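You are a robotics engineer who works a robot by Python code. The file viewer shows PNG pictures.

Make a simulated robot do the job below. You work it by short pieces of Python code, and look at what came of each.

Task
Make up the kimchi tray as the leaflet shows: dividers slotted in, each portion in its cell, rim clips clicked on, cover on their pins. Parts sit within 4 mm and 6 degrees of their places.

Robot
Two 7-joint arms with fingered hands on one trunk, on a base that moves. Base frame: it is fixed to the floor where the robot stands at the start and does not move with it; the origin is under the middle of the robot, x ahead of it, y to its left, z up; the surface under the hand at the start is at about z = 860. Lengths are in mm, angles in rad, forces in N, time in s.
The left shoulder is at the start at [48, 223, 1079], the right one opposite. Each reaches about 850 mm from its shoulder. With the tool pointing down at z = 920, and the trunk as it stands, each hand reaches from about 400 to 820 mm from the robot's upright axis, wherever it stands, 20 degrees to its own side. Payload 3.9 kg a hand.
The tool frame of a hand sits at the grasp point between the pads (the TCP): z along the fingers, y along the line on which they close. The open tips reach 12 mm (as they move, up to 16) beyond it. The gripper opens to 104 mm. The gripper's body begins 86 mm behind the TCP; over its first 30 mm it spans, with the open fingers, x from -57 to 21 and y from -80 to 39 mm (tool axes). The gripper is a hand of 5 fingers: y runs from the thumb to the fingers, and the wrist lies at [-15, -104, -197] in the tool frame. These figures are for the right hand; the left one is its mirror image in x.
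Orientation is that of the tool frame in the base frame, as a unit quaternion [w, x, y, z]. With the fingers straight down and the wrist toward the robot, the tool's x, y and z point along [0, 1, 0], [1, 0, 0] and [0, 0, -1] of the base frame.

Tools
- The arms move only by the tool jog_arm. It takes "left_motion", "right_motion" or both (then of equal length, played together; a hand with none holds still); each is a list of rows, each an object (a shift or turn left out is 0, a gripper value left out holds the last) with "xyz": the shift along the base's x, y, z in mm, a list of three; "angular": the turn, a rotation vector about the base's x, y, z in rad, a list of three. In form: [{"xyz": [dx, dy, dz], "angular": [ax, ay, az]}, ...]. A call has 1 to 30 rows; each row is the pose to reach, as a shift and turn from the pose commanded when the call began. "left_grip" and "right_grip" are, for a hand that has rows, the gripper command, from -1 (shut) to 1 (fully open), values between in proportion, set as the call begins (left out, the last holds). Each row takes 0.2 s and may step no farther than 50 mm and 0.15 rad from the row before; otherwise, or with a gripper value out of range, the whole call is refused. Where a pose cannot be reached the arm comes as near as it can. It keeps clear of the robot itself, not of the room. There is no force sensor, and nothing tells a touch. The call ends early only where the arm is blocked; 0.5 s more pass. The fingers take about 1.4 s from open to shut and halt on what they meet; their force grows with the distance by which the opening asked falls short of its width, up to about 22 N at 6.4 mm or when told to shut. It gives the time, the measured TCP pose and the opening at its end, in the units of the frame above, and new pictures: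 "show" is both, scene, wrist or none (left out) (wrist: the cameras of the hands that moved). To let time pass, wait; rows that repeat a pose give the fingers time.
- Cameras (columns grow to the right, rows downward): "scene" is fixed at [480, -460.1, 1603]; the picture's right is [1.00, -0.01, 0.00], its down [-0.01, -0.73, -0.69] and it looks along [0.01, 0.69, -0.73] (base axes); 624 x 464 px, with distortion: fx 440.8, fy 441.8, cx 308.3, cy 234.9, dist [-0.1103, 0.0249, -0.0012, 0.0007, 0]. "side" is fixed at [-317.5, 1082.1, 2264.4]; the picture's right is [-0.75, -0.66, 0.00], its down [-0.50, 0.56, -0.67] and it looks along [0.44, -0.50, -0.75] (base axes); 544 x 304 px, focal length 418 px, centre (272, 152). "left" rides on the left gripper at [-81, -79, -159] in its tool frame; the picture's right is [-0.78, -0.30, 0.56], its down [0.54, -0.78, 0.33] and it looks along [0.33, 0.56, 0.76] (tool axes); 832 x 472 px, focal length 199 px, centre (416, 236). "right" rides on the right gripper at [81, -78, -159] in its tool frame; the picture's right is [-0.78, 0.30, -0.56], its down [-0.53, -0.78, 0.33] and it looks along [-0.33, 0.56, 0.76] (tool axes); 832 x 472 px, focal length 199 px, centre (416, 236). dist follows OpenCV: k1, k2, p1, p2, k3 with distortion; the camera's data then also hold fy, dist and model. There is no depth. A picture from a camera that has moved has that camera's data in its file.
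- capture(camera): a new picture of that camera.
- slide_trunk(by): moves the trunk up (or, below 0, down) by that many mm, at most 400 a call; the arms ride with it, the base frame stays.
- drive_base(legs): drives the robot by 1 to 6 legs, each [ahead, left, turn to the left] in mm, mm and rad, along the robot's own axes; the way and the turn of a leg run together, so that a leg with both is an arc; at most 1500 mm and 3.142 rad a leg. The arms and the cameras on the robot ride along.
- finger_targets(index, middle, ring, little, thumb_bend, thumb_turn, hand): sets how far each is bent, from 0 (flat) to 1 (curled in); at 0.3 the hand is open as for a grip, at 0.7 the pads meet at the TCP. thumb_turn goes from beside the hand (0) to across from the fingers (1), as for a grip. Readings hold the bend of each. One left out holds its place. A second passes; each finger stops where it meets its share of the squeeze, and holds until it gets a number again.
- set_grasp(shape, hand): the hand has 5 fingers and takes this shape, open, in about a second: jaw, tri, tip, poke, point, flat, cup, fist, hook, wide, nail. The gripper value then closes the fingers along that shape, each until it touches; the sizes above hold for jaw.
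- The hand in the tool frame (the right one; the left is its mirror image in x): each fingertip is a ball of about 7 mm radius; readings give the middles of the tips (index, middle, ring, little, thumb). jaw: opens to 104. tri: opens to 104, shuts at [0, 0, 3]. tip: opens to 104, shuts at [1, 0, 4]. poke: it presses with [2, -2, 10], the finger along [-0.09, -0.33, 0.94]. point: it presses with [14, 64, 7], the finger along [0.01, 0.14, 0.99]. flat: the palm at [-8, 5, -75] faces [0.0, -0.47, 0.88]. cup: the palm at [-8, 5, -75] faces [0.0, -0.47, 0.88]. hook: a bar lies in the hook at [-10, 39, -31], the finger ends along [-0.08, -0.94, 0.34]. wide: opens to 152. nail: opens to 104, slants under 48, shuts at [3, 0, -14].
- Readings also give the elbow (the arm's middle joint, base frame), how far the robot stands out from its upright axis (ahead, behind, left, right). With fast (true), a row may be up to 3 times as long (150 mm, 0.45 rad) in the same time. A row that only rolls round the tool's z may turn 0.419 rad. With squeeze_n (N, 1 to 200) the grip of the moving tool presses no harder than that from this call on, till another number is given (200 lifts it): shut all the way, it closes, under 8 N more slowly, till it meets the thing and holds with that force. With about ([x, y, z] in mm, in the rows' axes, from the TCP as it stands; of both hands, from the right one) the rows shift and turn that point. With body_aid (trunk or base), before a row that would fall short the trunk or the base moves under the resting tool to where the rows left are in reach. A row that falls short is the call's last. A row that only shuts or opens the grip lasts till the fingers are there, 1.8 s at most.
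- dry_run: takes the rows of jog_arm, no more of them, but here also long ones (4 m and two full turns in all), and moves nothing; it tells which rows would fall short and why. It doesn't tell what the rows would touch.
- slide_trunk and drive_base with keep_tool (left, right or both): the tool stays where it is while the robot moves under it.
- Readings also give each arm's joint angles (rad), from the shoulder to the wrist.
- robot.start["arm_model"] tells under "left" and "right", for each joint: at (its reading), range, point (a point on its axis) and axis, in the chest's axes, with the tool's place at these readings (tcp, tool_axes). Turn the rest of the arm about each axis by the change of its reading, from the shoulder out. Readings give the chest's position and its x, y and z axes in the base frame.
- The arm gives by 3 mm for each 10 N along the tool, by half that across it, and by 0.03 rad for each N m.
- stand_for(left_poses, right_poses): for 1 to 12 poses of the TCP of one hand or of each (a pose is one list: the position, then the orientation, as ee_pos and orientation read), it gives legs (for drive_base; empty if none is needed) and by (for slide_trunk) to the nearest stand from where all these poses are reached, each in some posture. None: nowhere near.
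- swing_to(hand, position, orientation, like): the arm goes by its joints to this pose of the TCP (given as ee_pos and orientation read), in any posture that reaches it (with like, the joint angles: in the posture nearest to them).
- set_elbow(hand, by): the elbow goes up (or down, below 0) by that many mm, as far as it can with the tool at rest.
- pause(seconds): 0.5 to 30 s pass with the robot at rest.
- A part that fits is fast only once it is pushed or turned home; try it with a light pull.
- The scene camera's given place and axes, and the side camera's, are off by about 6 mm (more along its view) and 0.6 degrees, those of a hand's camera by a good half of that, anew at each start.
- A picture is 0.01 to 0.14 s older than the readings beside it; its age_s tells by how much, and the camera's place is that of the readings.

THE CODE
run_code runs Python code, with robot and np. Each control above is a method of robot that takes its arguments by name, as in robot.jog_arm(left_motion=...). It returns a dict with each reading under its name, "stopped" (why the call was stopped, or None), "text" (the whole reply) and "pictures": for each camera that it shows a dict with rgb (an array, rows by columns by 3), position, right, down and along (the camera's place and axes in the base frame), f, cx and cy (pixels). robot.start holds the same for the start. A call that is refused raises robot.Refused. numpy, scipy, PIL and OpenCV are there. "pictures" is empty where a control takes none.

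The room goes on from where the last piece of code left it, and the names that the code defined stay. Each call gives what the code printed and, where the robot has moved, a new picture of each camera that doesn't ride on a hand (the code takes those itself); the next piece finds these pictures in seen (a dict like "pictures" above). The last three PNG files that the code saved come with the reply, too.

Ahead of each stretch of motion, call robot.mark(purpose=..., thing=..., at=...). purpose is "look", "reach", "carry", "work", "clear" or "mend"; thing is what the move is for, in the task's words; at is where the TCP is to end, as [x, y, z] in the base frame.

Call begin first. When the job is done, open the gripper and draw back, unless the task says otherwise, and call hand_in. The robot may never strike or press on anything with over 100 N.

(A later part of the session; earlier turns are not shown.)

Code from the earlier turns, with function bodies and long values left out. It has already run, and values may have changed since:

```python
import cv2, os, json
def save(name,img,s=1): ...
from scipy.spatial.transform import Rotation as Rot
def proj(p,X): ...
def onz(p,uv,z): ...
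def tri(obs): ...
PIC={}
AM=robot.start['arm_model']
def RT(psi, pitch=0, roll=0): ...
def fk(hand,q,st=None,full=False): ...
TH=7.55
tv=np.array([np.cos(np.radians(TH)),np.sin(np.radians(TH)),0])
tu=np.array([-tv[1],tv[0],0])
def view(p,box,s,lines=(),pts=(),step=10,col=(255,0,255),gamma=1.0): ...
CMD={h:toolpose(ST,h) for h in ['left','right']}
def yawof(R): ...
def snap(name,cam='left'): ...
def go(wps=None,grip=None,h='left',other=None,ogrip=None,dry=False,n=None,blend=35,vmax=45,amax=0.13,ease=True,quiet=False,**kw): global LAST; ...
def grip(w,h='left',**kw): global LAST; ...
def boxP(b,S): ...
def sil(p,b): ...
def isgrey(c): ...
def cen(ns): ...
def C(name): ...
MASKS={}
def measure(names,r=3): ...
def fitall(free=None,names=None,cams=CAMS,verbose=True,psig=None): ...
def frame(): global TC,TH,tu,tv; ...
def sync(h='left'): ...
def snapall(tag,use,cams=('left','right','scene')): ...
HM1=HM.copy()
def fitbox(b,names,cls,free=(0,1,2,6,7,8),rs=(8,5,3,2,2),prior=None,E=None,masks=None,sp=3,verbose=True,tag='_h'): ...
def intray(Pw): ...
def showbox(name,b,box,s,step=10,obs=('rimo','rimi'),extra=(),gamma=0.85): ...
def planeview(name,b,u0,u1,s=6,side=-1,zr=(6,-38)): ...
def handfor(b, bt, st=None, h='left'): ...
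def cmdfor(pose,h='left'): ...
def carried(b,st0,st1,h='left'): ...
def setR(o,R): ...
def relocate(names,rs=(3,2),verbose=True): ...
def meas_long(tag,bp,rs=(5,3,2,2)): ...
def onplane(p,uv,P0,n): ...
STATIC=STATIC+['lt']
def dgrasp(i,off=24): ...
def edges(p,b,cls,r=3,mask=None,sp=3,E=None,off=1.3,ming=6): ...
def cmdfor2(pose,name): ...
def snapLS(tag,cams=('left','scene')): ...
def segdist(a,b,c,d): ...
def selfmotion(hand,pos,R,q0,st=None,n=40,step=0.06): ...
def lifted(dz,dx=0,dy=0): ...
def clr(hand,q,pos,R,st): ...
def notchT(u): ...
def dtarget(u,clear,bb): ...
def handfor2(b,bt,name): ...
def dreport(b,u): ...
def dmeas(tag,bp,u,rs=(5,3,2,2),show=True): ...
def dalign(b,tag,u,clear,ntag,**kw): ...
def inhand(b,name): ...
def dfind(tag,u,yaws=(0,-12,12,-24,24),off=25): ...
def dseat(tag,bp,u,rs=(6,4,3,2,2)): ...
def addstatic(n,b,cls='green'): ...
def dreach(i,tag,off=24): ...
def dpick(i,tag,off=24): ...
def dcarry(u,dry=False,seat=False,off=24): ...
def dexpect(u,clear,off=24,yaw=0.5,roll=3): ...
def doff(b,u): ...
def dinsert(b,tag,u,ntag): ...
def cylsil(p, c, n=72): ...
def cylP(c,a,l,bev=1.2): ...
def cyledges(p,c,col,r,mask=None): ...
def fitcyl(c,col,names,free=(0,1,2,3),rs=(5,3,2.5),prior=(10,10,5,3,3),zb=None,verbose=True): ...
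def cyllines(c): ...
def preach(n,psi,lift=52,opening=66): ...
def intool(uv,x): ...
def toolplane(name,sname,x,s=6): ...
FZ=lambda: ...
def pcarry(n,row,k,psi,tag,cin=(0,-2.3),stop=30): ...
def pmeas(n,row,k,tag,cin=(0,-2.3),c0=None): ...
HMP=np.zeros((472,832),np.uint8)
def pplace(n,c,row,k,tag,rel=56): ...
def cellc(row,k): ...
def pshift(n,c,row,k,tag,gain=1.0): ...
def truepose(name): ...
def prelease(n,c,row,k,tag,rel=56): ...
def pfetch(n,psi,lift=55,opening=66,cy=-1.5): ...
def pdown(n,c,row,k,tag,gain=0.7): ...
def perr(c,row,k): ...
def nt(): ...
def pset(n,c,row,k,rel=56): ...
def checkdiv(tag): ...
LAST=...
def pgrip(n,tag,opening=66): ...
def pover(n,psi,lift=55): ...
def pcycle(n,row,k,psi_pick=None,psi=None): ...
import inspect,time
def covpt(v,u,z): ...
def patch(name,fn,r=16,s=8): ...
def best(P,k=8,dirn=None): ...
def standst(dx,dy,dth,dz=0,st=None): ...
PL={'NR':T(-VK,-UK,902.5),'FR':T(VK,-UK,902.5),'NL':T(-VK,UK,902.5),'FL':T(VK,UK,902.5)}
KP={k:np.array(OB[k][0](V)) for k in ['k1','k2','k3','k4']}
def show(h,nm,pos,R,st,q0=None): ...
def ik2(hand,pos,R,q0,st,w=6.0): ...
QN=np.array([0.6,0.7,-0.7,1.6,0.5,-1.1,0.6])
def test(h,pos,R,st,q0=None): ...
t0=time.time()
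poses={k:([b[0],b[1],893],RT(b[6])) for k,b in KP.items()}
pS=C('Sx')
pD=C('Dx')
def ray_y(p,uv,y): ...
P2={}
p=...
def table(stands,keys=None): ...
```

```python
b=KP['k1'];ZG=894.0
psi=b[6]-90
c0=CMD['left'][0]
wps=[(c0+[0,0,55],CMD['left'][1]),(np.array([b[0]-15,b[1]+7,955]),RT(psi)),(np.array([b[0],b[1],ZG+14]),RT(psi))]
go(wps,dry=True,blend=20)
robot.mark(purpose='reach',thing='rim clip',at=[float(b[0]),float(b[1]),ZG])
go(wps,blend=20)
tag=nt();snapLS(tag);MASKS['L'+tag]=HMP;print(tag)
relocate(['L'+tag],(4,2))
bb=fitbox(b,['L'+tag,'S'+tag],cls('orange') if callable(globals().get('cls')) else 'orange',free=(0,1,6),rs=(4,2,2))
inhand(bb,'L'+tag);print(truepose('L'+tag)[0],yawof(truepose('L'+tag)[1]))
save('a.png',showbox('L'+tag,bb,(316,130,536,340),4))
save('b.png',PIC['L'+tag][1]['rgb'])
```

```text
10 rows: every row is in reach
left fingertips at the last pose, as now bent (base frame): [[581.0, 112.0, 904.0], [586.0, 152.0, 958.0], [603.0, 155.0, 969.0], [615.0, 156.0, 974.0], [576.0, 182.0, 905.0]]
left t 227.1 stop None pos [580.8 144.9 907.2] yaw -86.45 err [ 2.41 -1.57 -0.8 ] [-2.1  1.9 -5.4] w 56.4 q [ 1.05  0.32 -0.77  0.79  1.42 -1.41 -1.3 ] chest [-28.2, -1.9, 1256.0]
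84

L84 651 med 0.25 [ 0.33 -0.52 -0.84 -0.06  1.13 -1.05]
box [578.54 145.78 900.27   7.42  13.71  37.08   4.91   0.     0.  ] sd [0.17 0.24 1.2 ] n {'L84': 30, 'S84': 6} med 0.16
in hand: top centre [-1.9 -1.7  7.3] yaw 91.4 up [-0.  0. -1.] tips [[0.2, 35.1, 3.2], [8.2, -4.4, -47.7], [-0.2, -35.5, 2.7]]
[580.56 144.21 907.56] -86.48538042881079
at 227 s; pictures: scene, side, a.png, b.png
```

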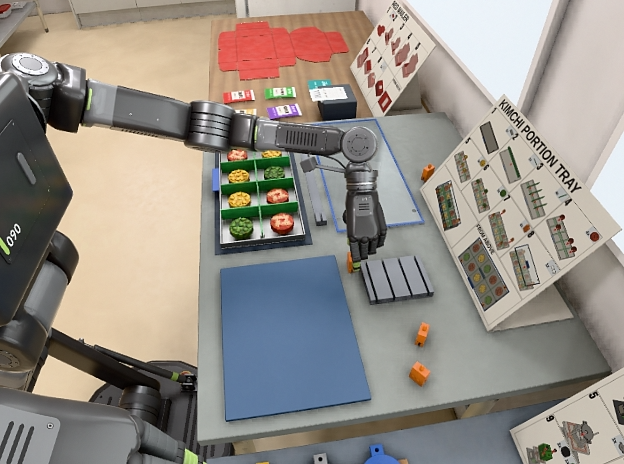

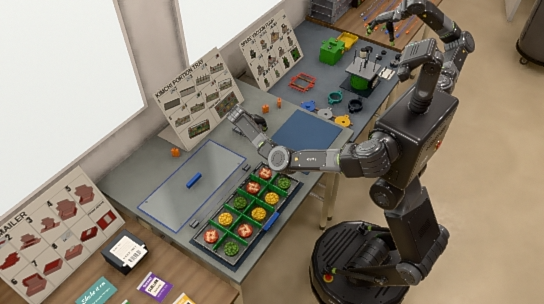

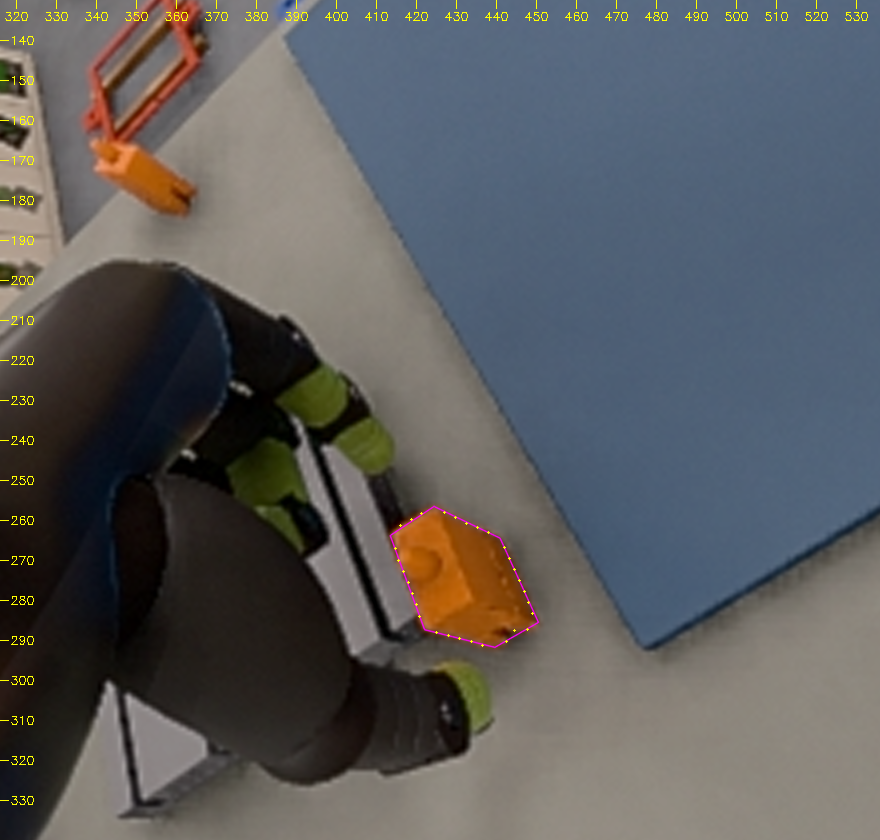

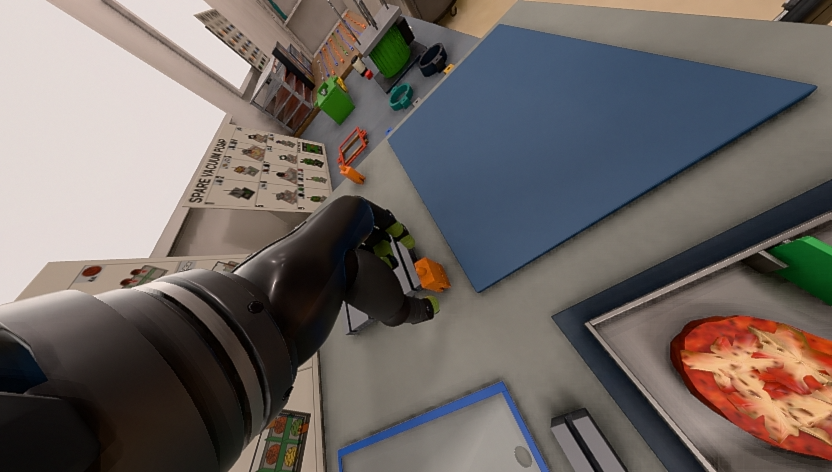

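```python
psi=4.3-90
R=RT(psi);tgt=np.array([bb[0],bb[1],ZG])+R@np.array([0.4,0,0])
cp=cmdfor2((tgt,R),'L84')
go([cp],vmax=12)
grip(0,squeeze_n=200)
STATIC.remove('k1')
tag=nt();snapLS(tag);print(tag)
relocate(['L'+tag],(4,2))
b1=fitbox(bb,['L'+tag,'S'+tag],'orange',free=(0,1,6,7,8),rs=(4,2,2),prior=[3,3,1,1,1,1,5,3,3])
inhand(b1,'L'+tag)
save('a.png',showbox('L'+tag,b1,(366,210,486,330),7))
```

```text
left t 228.6 stop None pos [578.9 148.3 894.4] yaw -85.53 err [ 2.13  0.23 -0.04] [-2.3  4.  -3.1] w 56.4 q [ 1.03  0.32 -0.76  0.79  1.41 -1.39 -1.31] chest [-28.3, -1.8, 1256.0]
left t 230.7 stop None pos [578.  147.9 894.3] yaw -85.53 err [ 1.23 -0.17 -0.14] [-2.4  6.  -3.1] w 19.8 q [ 1.03  0.32 -0.76  0.79  1.41 -1.39 -1.31] chest [-28.3, -1.8, 1256.0]
tips [[0.1, 15.3, 4.0], [7.5, -4.4, -51.6], [24.9, -6.7, -59.2], [36.2, -7.7, -65.9], [0.5, -21.3, 3.5]]
85

L85 637 med 0.24 [-0.14 -0.07  0.33  0.1   1.09  0.93]
box [577.5  149.66 900.27   7.42  13.71  37.08   4.25   1.51  -0.78] sd [1.58 2.22 2.18 3.99 2.66] n {'L85': 8, 'S85': 6} med 0.13
in hand: top centre [-0.6 -1.4 -6. ] yaw 89.9 up [-0.02  0.03 -1.  ] tips [[0.1, 15.3, 4.0], [7.5, -4.4, -51.6], [0.5, -21.3, 3.5]]
at 231 s; pictures: scene, side, a.png
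```

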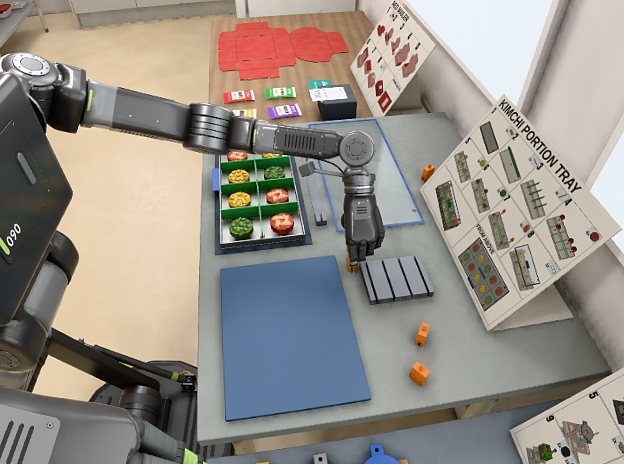

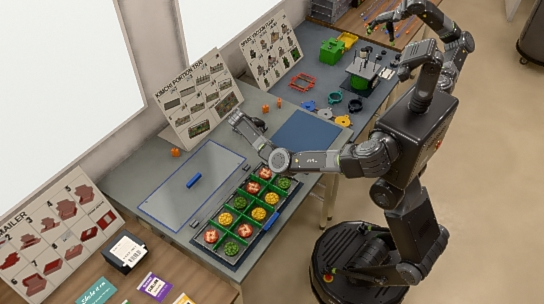

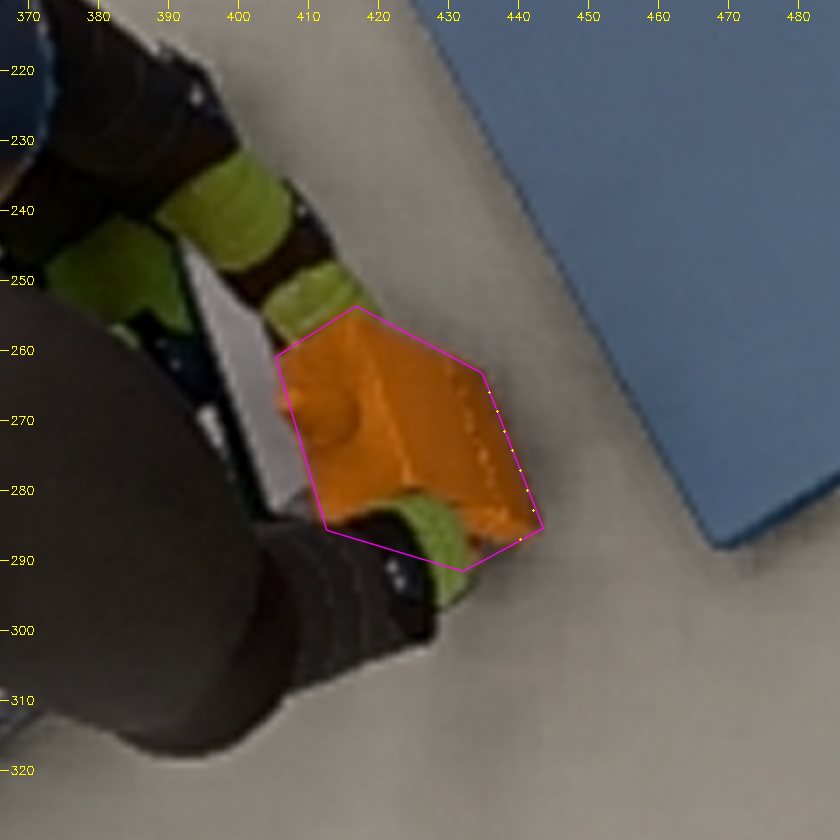

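```python
print(HM1.dtype,HM1.shape,HM1.max())
save('a.png',view(C('L85'),(395,245,455,305),14,step=5,gamma=0.8))
```

```text
uint8 (472, 832) 1
at 231 s; pictures: a.png
```

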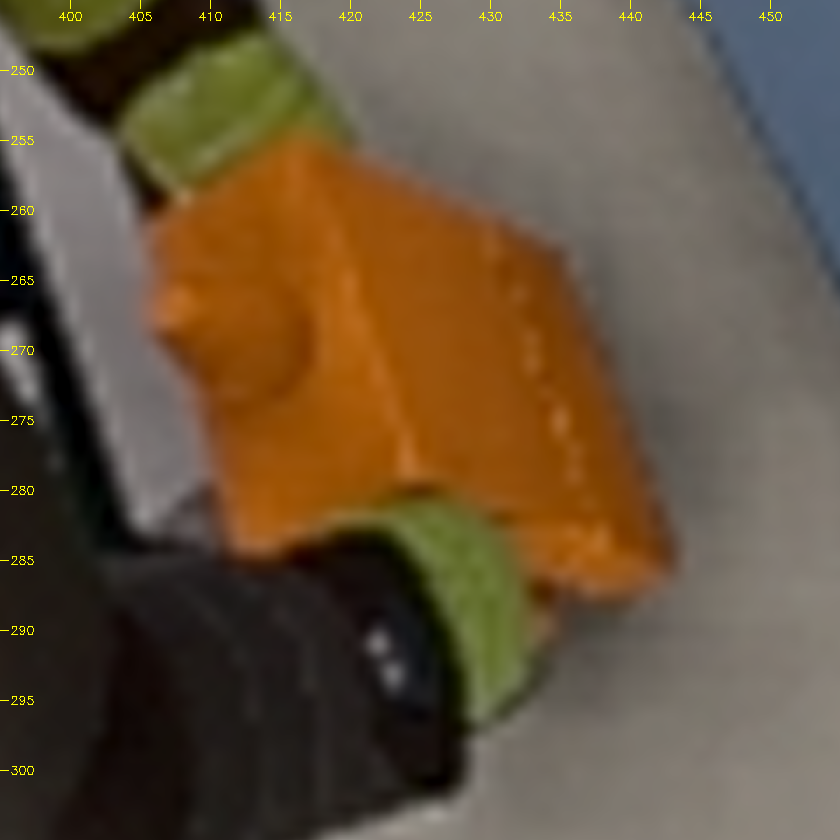

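```python
def polymask(*polys):
    m=np.zeros((472,832),np.uint8)
    for P in polys: cv2.fillPoly(m,[np.array(P,np.int32)],1)
    return m
HME=polymask([(395,283),(412,283),(418,279),(428,277),(435,283),(437,296),(428,310),(395,310)],[(400,263),(410,262),(412,272),(402,274)])
def fitclip(b,tag,mask,free=(0,1,2,6,7,8),prior=(3,3,1,1,1,1,5,3,3),rs=(4,2,1.5),scene=True):
    ns=['L'+tag]+(['S'+tag] if scene else [])
    return fitbox(b,ns,'orange',free=free,rs=rs,prior=list(prior),masks={'L'+tag:mask},sp=1.5)
b1=fitclip(b1,'85',HME,prior=(3,3,.3,1,1,1,5,3,3))
inhand(b1,'L85');print(truepose('L85')[0])
save('a.png',showbox('L85',b1,(395,245,455,305),14,step=5))
```

```text
box [577.82 149.98 900.47   7.42  13.71  37.08   4.58   1.03  -0.08] sd [0.37 0.44 0.48 1.07 1.   0.55] n {'L85': 39, 'S85': 10} med 0.13
in hand: top centre [-0.2 -1.7 -6.2] yaw 90.2 up [-0.01  0.02 -1.  ] tips [[0.1, 15.3, 4.0], [7.5, -4.4, -51.6], [0.5, -21.3, 3.5]]
[578.17 148.28 894.31]
at 231 s; pictures: a.png
```

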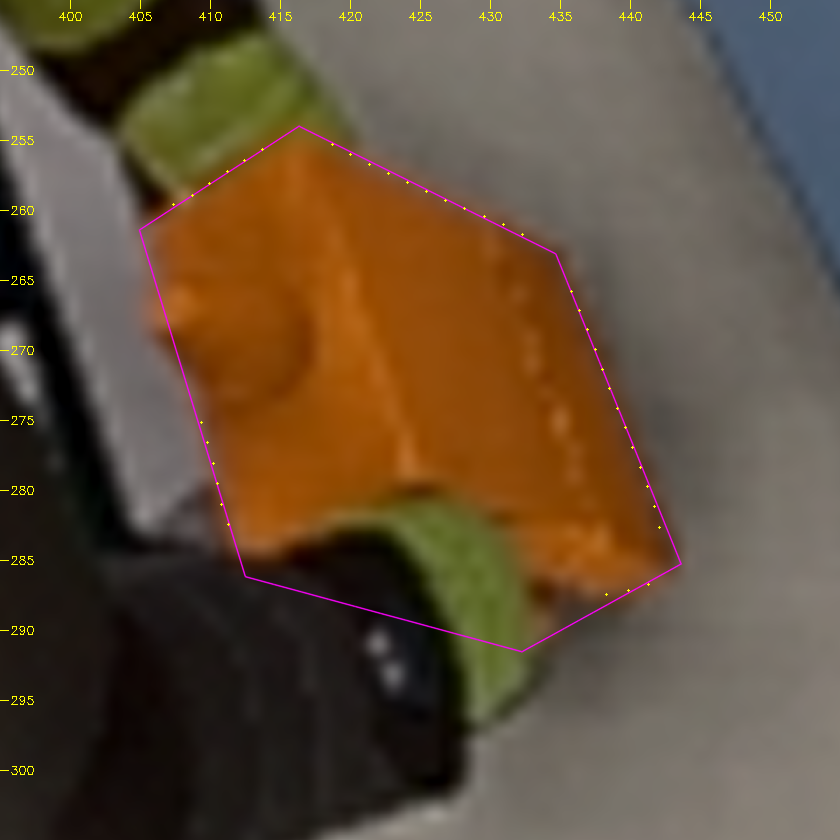

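```python
ZS=884.46+25.0
def cliptarget(k,dz=0,yaw=TH):
    p=PL[k];return np.array([p[0],p[1],ZS+dz,7.42,13.71,37.08,yaw,0,0])
def cliprep(b,k):
    t=intray(PL[k])
    top=intray(boxP(b,[0,0,1]));bot=intray(boxP(b,[0,0,-1]));mid=intray(boxP(b,[0,0,1-2*25/37.08]))
    print(k,'top dv,du %.2f %.2f'%tuple((top-t)[:2]),'| slot root %.2f %.2f'%tuple((mid-t)[:2]),'| foot %.2f %.2f'%tuple((bot-t)[:2]),'| above seat %.2f'%(b[2]-ZS),'| yaw %.1f tilt %.1f %.1f'%((b[6]-TH+90)%180-90,b[7],b[8]))
bt=cliptarget('NR',16)
bq=b1.copy();bq[7:9]=0
cp=handfor2(bq,bt,'L85');c0=CMD['left']
wps=[(c0[0]+[0,0,55],c0[1]),(cp[0]+[12,-4,30],cp[1]),cp]
go(wps,dry=True,blend=25)
st0=LAST
robot.mark(purpose='carry',thing='rim clip',at=[float(x) for x in cp[0]-[0,0,16]])
go(wps,blend=25)
tag=nt();snapLS(tag);print(tag)
relocate(['L'+tag],(4,2))
b2=fitclip(carried(b1,st0,LAST),tag,HME,prior=(2,2,1,1,1,1,3,2,2))
inhand(b2,'L'+tag);cliprep(b2,'NR')
save('a.png',showbox('L'+tag,b2,(366,210,496,340),7))
save('b.png',showbox('S'+tag,b2,(195,190,265,260),12))
save('c.png',PIC['L'+tag][1]['rgb'])
```

```text
10 rows: every row is in reach
left fingertips at the last pose, as now bent (base frame): [[290.0, 226.0, 915.0], [295.0, 247.0, 971.0], [312.0, 252.0, 979.0], [321.0, 254.0, 985.0], [285.0, 263.0, 916.0]]
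left t 233.8 stop None pos [289.3 240.3 920.8] yaw -82.55 err [ 1.39 -1.56  1.37] [ 1.7  2.2 -1.6] w 19.0 q [ 0.18  1.22 -0.47  2.15  1.6  -1.08 -0.87] chest [-29.9, -0.6, 1253.5]
86

L86 411 med 0.17 [-0.04 -0.14 -0.81 -0.62  0.21 -0.57]
box [288.27 241.96 926.96   7.42  13.71  37.08   7.71   1.32   0.93] sd [0.49 0.5  0.68 1.05 1.21 0.57] n {'L86': 39, 'S86': 9} med 0.12
in hand: top centre [-0.2 -1.7 -6. ] yaw 90.3 up [ 0.01  0.02 -1.  ] tips [[0.1, 15.3, 4.0], [7.4, -2.1, -59.5], [-1.1, -21.0, 1.8]]
NR top dv,du -0.84 -1.70 | slot root -1.24 -1.12 | foot -1.44 -0.84 | above seat 17.50 | yaw 0.2 tilt 1.3 0.9
at 234 s; pictures: scene, side, a.png, b.png, c.png
```

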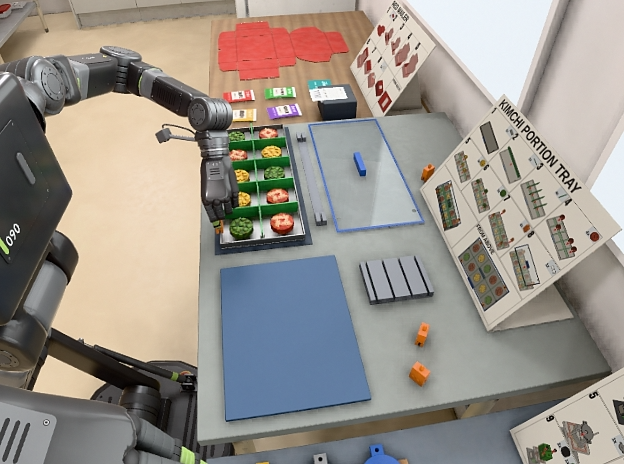

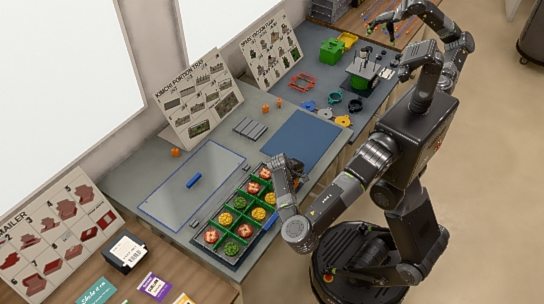

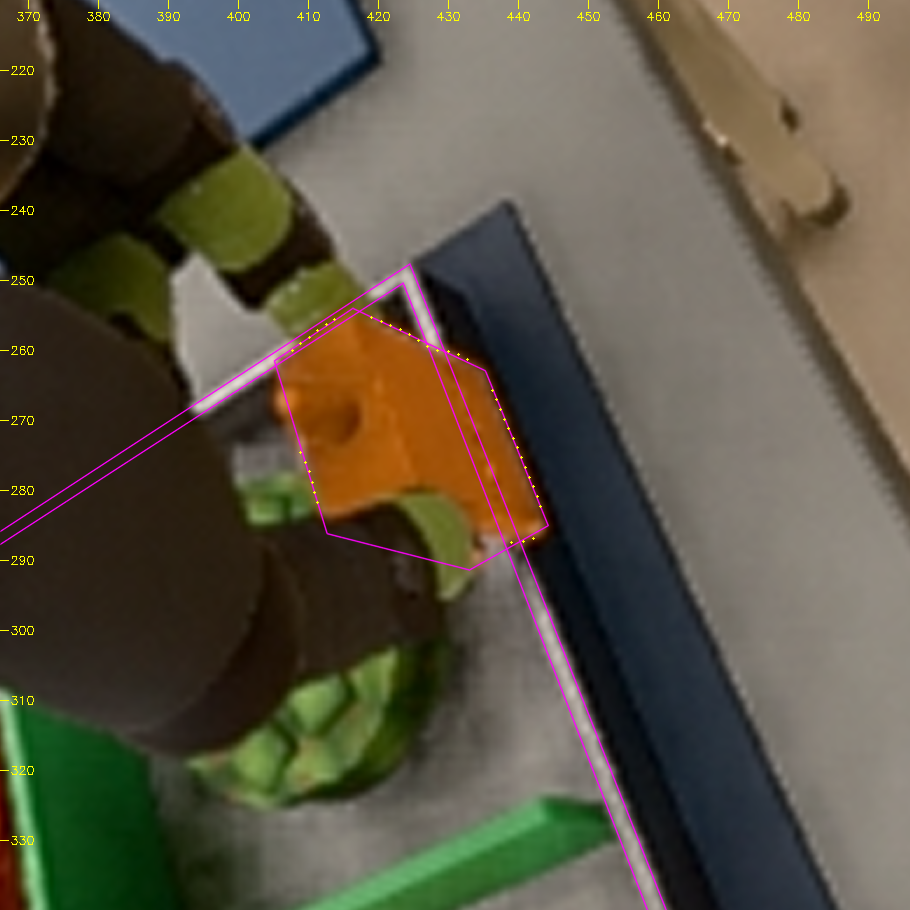

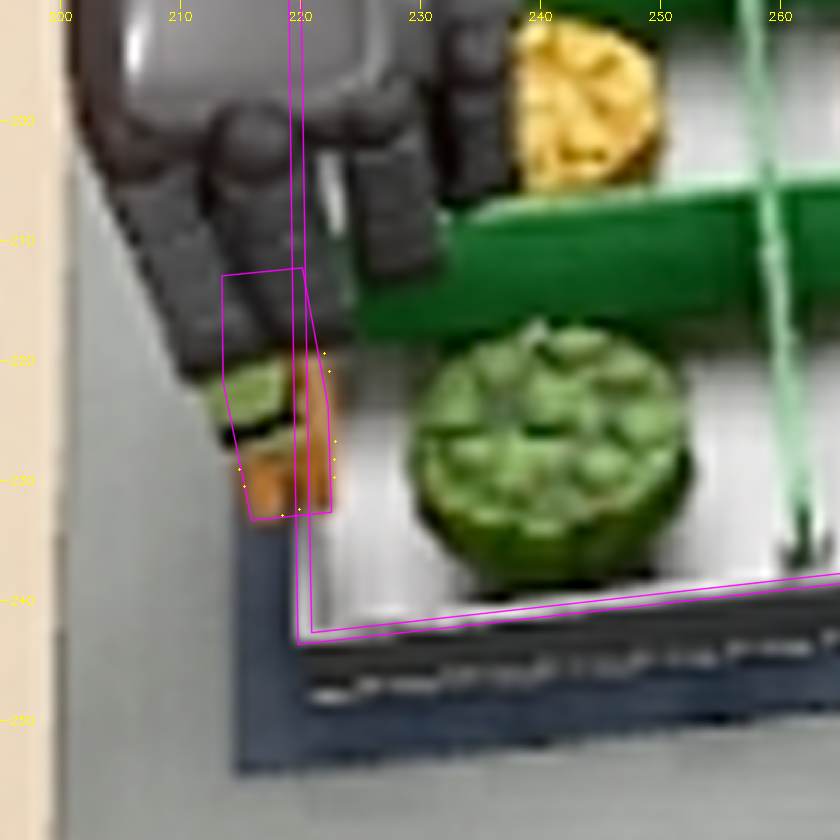

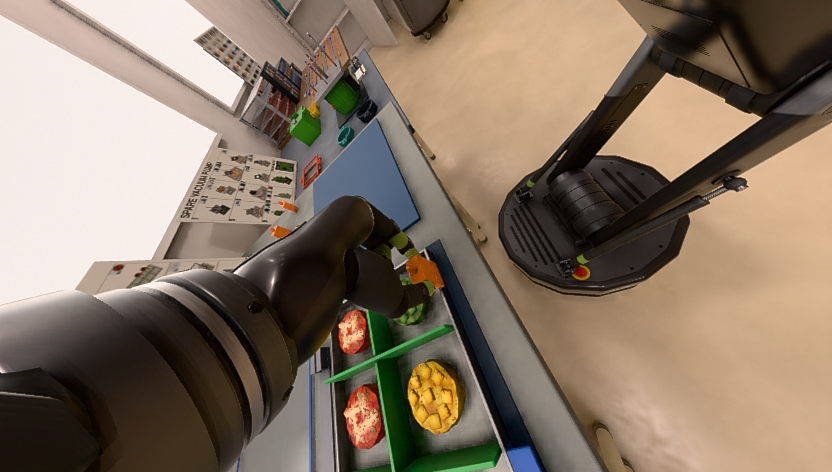

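```python
c0=CMD['left'];d=1.1*tv+1.3*tu
st0=LAST
robot.mark(purpose='carry',thing='rim clip',at=[float(x) for x in c0[0]+d-[0,0,13.5]])
go([(c0[0]+d-[0,0,3],c0[1]),(c0[0]+d-[0,0,13.5],c0[1])],vmax=5,blend=1)
def look(b,k,mask=None,st=None,prior=(2,2,1.5,1,1,1,3,2,2),box=(386,230,476,320),sbox=None):
    tag=nt();snapLS(tag);print(tag)
    relocate(['L'+tag],(4,2))
    b=fitclip(carried(b,st,LAST) if st is not None else b,tag,HME if mask is None else mask,prior=prior)
    inhand(b,'L'+tag);cliprep(b,k)
    save('a.png',showbox('L'+tag,b,box,9))
    uv=proj(C('S'+tag),b[:3]-[0,0,12]).astype(int)
    save('b.png',view(C('S'+tag),(uv[0]-25,uv[1]-25,uv[0]+25,uv[1]+25),14,lines=[boxP(b,[a,c]) for a,c in sil(C('S'+tag),b)]))
    return b,tag
b3,tag=look(b2,'NR',st=st0)
```

```text
left t 234.9 stop None pos [289.  242.5 905. ] yaw -82.55 err [ 0.16 -0.79 -0.93] [-0.5  4.1 -1.6] w 19.0 q [ 0.15  1.21 -0.48  2.13  1.59 -1.06 -0.9 ] chest [-29.9, -0.8, 1253.5]
87

L87 395 med 0.13 [-1.16 -0.03 -0.26 -1.07  0.27  0.46]
box [288.6  243.94 911.05   7.42  13.71  37.08   7.33   0.58   0.64] sd [0.61 0.61 0.9  1.06 1.12 0.6 ] n {'L87': 39, 'S87': 9} med 0.11
in hand: top centre [ 0.  -1.5 -5.5] yaw 90.0 up [ 0.01  0.01 -1.  ] tips [[0.1, 15.3, 4.0], [7.4, -2.1, -59.5], [-0.9, -19.5, 2.9]]
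NR top dv,du -0.25 0.23 | slot root -0.53 0.48 | foot -0.67 0.60 | above seat 1.59 | yaw -0.1 tilt 0.6 0.6
at 235 s; pictures: scene, side, a.png, b.png
```

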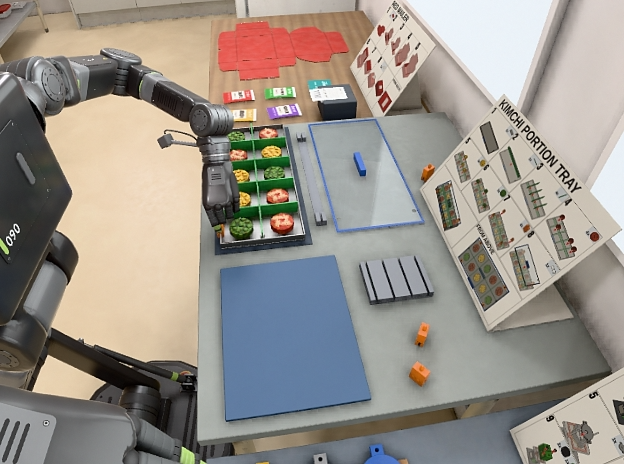

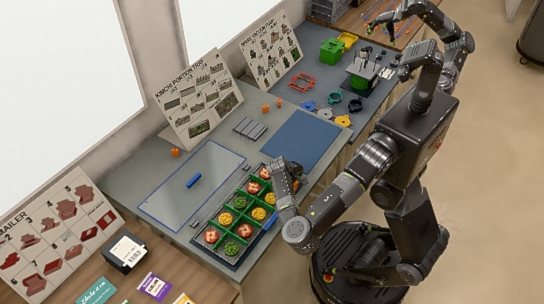

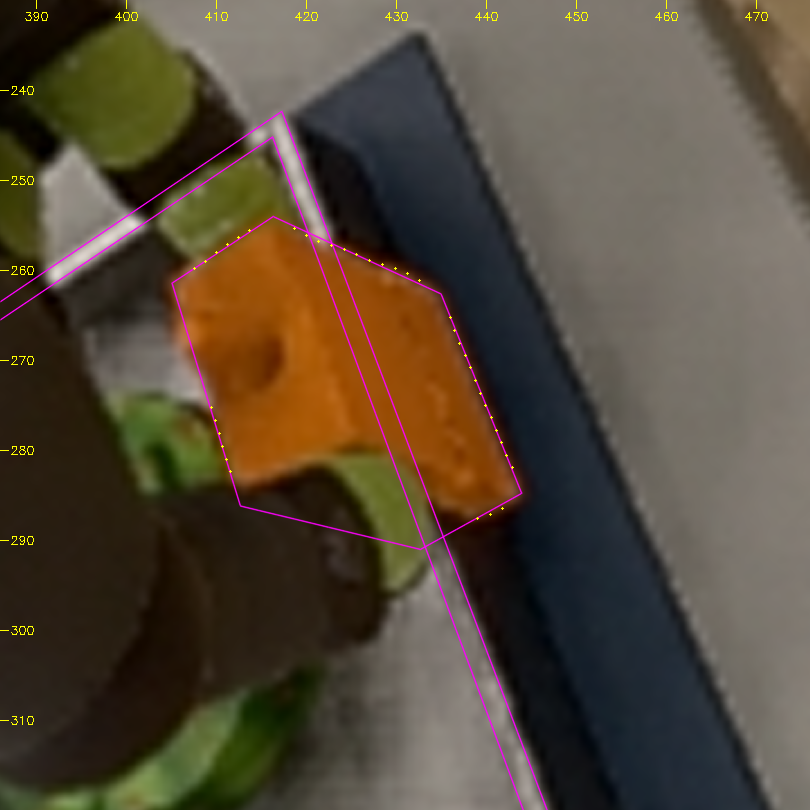

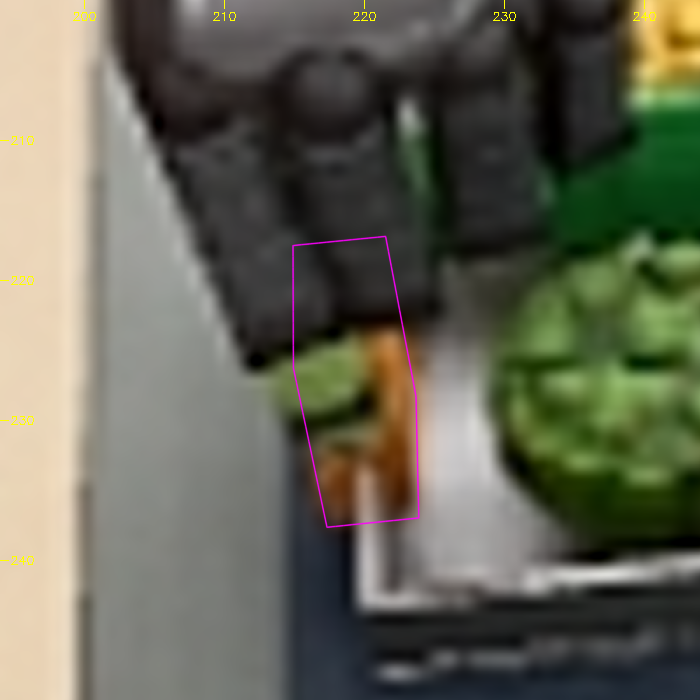

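```python
c0=CMD['left'];CS=c0[0]-[0,0,1.8]
robot.mark(purpose='work',thing='rim clip',at=[float(x) for x in CS])
go([(c0[0]-[0,0,8.5],c0[1])],vmax=3)
print(LAST['left_fingertips'])
bb=b3.copy();bb[2]=ZS
b4,tag=look(bb,'NR')
print(truepose('L'+tag)[0])
```

```text
left t 235.9 stop None pos [288.2 241.5 903.7] yaw -82.78 err [-0.64 -1.79  6.27] [-1.9 -4.1 -5.6] w 19.6 q [ 0.14  1.2  -0.48  2.12  1.59 -1.05 -0.92] chest [-31.6, -1.6, 1254.2]
[[0.1, 15.3, 4.0], [7.4, -2.1, -59.5], [24.3, -5.0, -65.8], [37.3, -6.0, -70.5], [-0.9, -19.5, 2.9]]
88

L88 396 med 0.16 [ 0.23 -0.05  0.94 -0.3  -1.   -0.7 ]
box [288.68 243.74 910.5    7.42  13.71  37.08   7.42  -0.2    0.73] sd [0.61 0.61 0.88 1.03 1.15 0.59] n {'L88': 40, 'S88': 9} med 0.11
in hand: top centre [-0.4 -1.7 -7.2] yaw 90.1 up [ 0.02 -0.   -1.  ] tips [[0.1, 15.3, 4.0], [7.4, -2.1, -59.5], [-0.9, -19.5, 2.9]]
NR top dv,du -0.20 0.02 | slot root -0.52 -0.07 | foot -0.68 -0.11 | above seat 1.04 | yaw -0.1 tilt -0.2 0.7
[289.3  242.09 903.34]
at 236 s; pictures: scene, side, a.png, b.png
```

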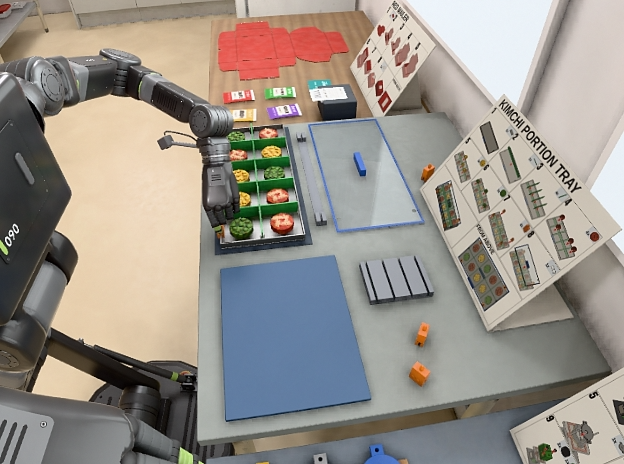

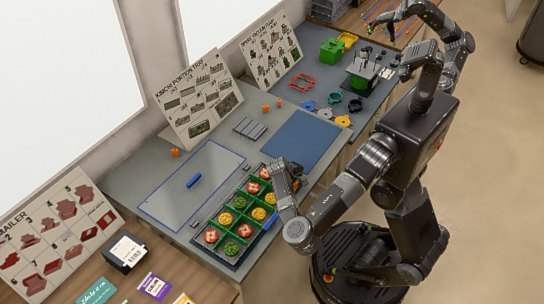

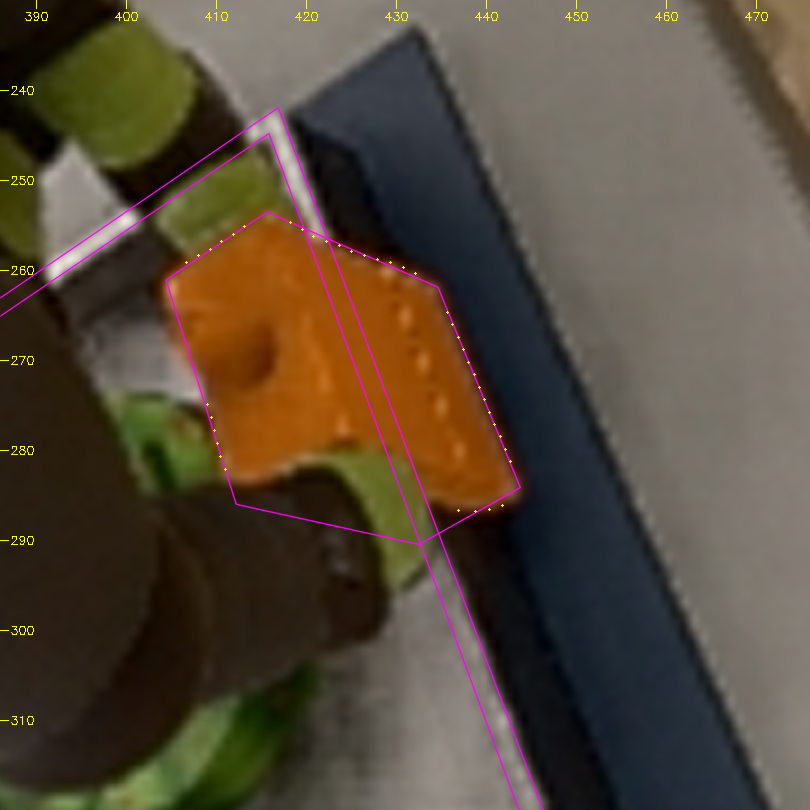

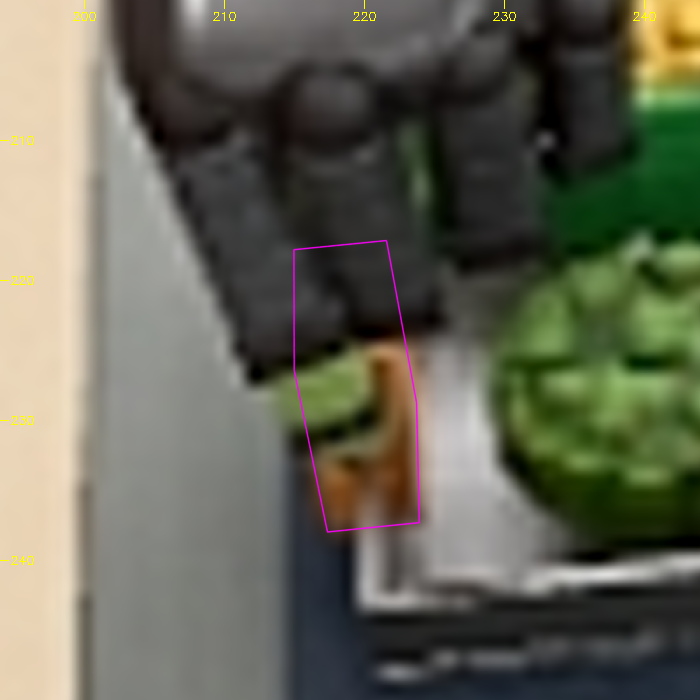

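```python
c0=CMD['left']
robot.mark(purpose='work',thing='rim clip',at=[float(x) for x in c0[0]+[0,0,11.5]])
go([(c0[0]+[0,0,6.5],c0[1])],vmax=7)
go([(c0[0]+[0,0,11.5],c0[1])],vmax=3,grip=0,squeeze_n=3)
print(LAST['left_fingertips'])
b5,tag=look(b4,'NR',prior=(2,2,3,1,1,1,3,2,2))
print(truepose('L'+tag)[0])
```

```text
left t 236.5 stop None pos [289.2 242.4 905.3] yaw -82.66 err [ 0.36 -0.89  1.37] [-2.2 -0.1 -3.6] w 19.1 q [ 0.15  1.21 -0.48  2.12  1.59 -1.05 -0.91] chest [-30.1, -1.7, 1254.6]
left t 237.3 stop None pos [288.4 244.  906.7] yaw -82.66 err [-0.44  0.71 -2.23] [-4.2 -0.2 -3.6] w 20.5 q [ 0.15  1.21 -0.48  2.13  1.59 -1.05 -0.91] chest [-30.1, -1.5, 1254.7]
[[0.0, 17.3, 3.9], [7.4, -2.1, -59.5], [25.4, -4.0, -65.9], [37.3, -6.0, -70.5], [-0.2, -21.8, 4.0]]
89

L89 403 med 0.15 [ 0.76  0.14  0.81 -0.2  -1.   -0.3 ]
box [288.78 243.87 910.51   7.42  13.71  37.08   7.04  -0.03   0.93] sd [0.58 0.58 0.88 1.   1.   0.59] n {'L89': 41, 'S89': 10} med 0.12
in hand: top centre [-0.2 -1.1 -4.7] yaw 89.7 up [ 0.02  0.   -1.  ] tips [[0.0, 17.3, 3.9], [7.4, -2.1, -59.5], [-0.2, -21.8, 4.0]]
NR top dv,du -0.08 0.14 | slot root -0.49 0.12 | foot -0.69 0.12 | above seat 1.05 | yaw -0.4 tilt -0.0 0.9
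[289.1  242.82 905.85]
at 237 s; pictures: scene, side, a.png, b.png
```

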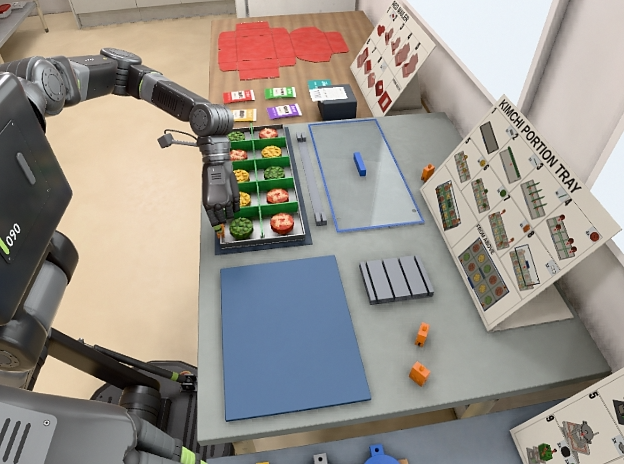

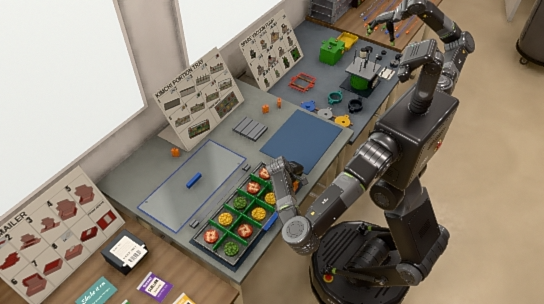

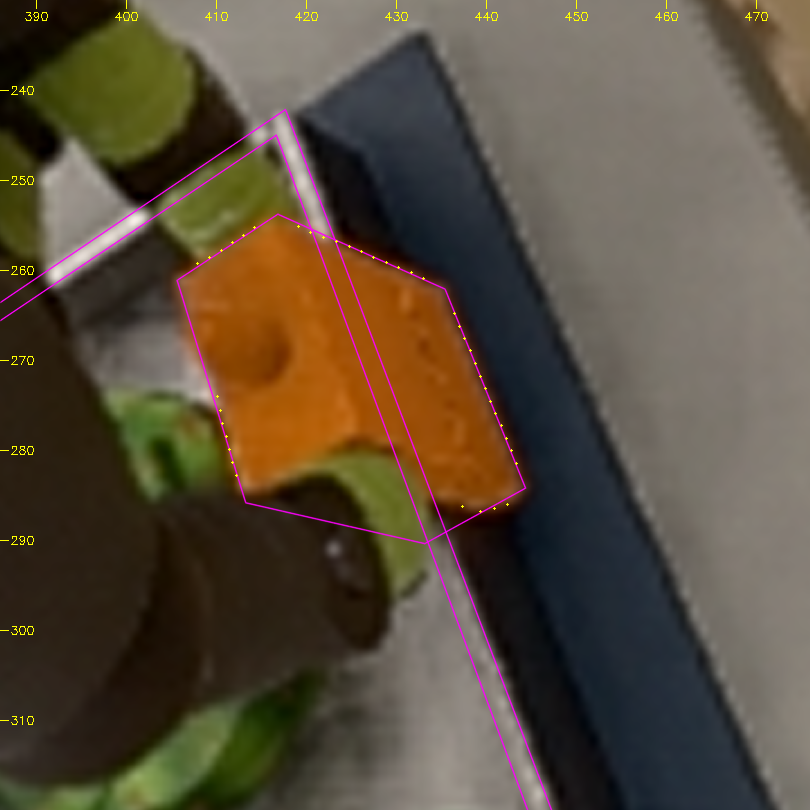

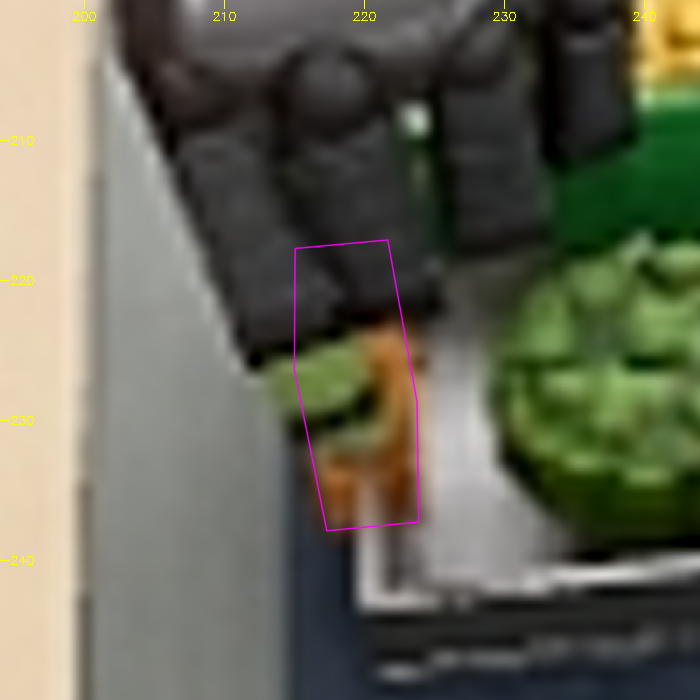

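```python
ZS=910.5;KSEAT={'NR':b5.copy()}
p=C('L86')
print('base rim',[onz(p,np.array(uv,float),z).round(0) for uv,z in [((499,222),120),((512,262),120),((560,292),120),((690,220),120)]])
print('leg feet',[onz(p,np.array(uv,float),0).round(0) for uv in [(484,241),(600,428),(432,158)]])
P2['k3e']=([KP['k3'][0],KP['k3'][1],894],RT(KP['k3'][6]-90))
P2['k4e_hi']=([KP['k4'][0]-10,KP['k4'][1],945],RT(KP['k4'][6]+90))
P2['cq_hi']=([357.6,439.1,965],RT(TH))
table([(60,0,-20),(60,0,-15),(70,0,-15),(80,0,-10),(70,20,-15),(60,30,-15),(80,-20,-15),(90,0,-5),(50,30,-20)],keys=['k2t','k3e','k4e','k4e_hi','FR-','FLt','NL+','NL-','cp','cq','cq_hi'])
```

```text
base rim [array([ 233., -167.,  120.]), array([260.,  42., 120.]), array([151., 214., 120.]), array([-279.,  117.,  120.])]
leg feet [array([ 353., -158.,    0.]), array([245., 642.,   0.]), array([ 469., -995.,    0.])]
(60, 0, -20) k2t 0.89|k3e 0.78|k4e 0.51|FLt 0.54|FR- 0.62|NL+ 0.35|NL- 0.65|cp 0.98|cq 0.19|k4e_hi 0.76|cq_hi 0.14
(60, 0, -15) k2t 0.78|k3e 0.66|k4e X  2|FLt 0.65|FR- 0.68|NL+ 0.32|NL- 0.70|cp 1.15|cq 0.20|k4e_hi 0.59|cq_hi 0.15
(70, 0, -15) k2t 0.80|k3e 0.67|k4e 0.41|FLt 0.63|FR- 0.65|NL+ 0.33|NL- 0.70|cp 1.11|cq 0.18|k4e_hi 0.70|cq_hi 0.14
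(80, 0, -10) k2t 0.70|k3e 0.57|k4e 0.22|FLt 0.68|FR- 0.67|NL+ 0.32|NL- 0.45|cp 1.13|cq 0.18|k4e_hi 0.63|cq_hi 0.13
(70, 20, -15) k2t 0.75|k3e 0.62|k4e 0.51|FLt 0.61|FR- 0.61|NL+ 0.30|NL- 0.67|cp 1.06|cq 0.13|k4e_hi 0.76|cq_hi 0.08
(60, 30, -15) k2t 0.71|k3e 0.57|k4e 0.39|FLt 0.62|FR- 0.64|NL+ 0.28|NL- 0.65|cp 1.07|cq 0.12|k4e_hi 0.69|cq_hi 0.07
(80, -20, -15) k2t 0.86|k3e 0.74|k4e 0.46|FLt 0.63|FR- 0.65|NL+ 0.37|NL- 0.63|cp 1.12|cq 0.23|k4e_hi 0.73|cq_hi 0.18
(90, 0, -5) k2t 0.61|k3e 0.47|k4e X  7|FLt 0.67|FR- 0.69|NL+ 0.31|NL- 0.43|cp 1.16|cq 0.19|k4e_hi 0.53|cq_hi 0.14
(50, 30, -20) k2t 0.81|k3e 0.68|k4e 0.49|FLt 0.54|FR- 0.62|NL+ 0.29|NL- 0.68|cp 1.05|cq 0.12|k4e_hi 0.75|cq_hi 0.07
at 237 s; pictures: none, as the robot has not moved
```

```python
c0=CMD['left']
robot.mark(purpose='clear',thing='rim clip',at=[float(x) for x in c0[0]+[15,-10,60]])
grip(42,squeeze_n=200)
go([(c0[0]+[0,0,30],c0[1]),(c0[0]+[15,-10,60],RT(-70))],blend=12)
tag=nt();snapLS(tag);MASKS['L'+tag]=HMP;relocate(['L'+tag],(4,2))
b6=fitbox(KSEAT['NR'],['L'+tag,'S'+tag],'orange',free=(0,1,2,6,7,8),rs=(3,2,1.5),prior=[2,2,2,1,1,1,3,2,2],sp=1.5);cliprep(b6,'NR')
save('a.png',showbox('L'+tag,b6,(400,230,520,350),7))
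KSEAT['NR']=b6.copy();addstatic('cNR',b6,'orange')
robot.mark(purpose='reach',thing='rim clip',at=[676.,-111.,894.])
r=robot.drive_base(legs=[[51,30,-0.349]]);LAST=r;sync('left');sync('right');print(r['text'])
```

```text
left t 239.0 stop None pos [289.3 243.  909.1] yaw -82.66 err [ 0.46 -0.29  0.17] [-0.2  0.1 -3.6] w 42.1 q [ 0.15  1.21 -0.48  2.13  1.6  -1.06 -0.9 ] chest [-30.4, -1.4, 1254.7]
tips [[-0.3, 28.3, 4.4], [9.1, -4.0, -47.8], [25.7, -5.3, -55.3], [36.8, -9.6, -61.9], [0.4, -29.0, 3.1]]
left t 240.2 stop None pos [303.3 232.8 969.7] yaw -70.08 err [-0.54 -0.49  0.77] [-3.6 -2.7 -1.3] w 41.9 q [ 0.22  1.27 -0.41  2.26  1.55 -1.04 -0.53] chest [-30.4, -1.4, 1254.7]

L90 477 med 0.18 [ 0.19  0.68 -0.68  0.94 -0.5   0.09]
box [288.98 243.78 911.13   7.42  13.71  37.08   6.96   0.58   1.56] sd [0.3  0.32 0.56 0.95 0.98 0.49] n {'L90': 47, 'S90': 19} med 0.15
NR top dv,du 0.10 0.02 | slot root -0.58 0.27 | foot -0.90 0.40 | above seat 0.63 | yaw -0.5 tilt 0.6 1.6
time: 241.9
left_ee_pos: [419.1, 134.6, 969.1]
left_orientation: [0.002, 1.0, -0.003, 0.001]
left_gripper_width: 41.9
left_shape: tip
left_bend: [0.53, 0.93, 0.95, 0.96, 0.55, 1.0]
left_fingertips: [[-0.3, 28.3, 4.4], [9.1, -4.0, -47.8], [25.1, -7.1, -56.6], [36.0, -8.9, -62.3], [0.4, -29.0, 3.1]]
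left_joint angles: [0.222, 1.278, -0.407, 2.257, 1.552, -1.04, -0.534]
left_elbow: [284.6, 502.9, 1159.7]
right_ee_pos: [249.6, -446.7, 1260.7]
right_orientation: [0.0, 0.82, 0.573, 0.002]
right_gripper_width: 103.9
right_shape: jaw
right_bend: [0.3, 0.3, 0.3, 0.3, 0.3, 0.97]
right_fingertips: [[6.2, 57.4, 3.1], [-11.2, 59.0, 3.7], [-28.2, 58.3, -0.4], [-43.1, 57.8, -19.2], [0.2, -58.7, 2.0]]
right_joint angles: [1.41, 1.421, -0.609, 2.107, -1.583, 1.761, -2.512]
right_elbow: [-65.4, -516.7, 1262.0]
trunk travel left (down, up): [-368.0, 23.0]
robot x, y, heading: [57.7, 21.6, -0.354]
stands out: [419.0, 321.0, 610.0, 617.0]
chest position: [26.4, 30.0, 1255.1]
chest axes: [[0.9387, -0.3447, -0.0016], [0.3447, 0.9387, 0.0006], [0.0013, -0.0011, 1.0]]
at 242 s; pictures: scene, side, a.png
```

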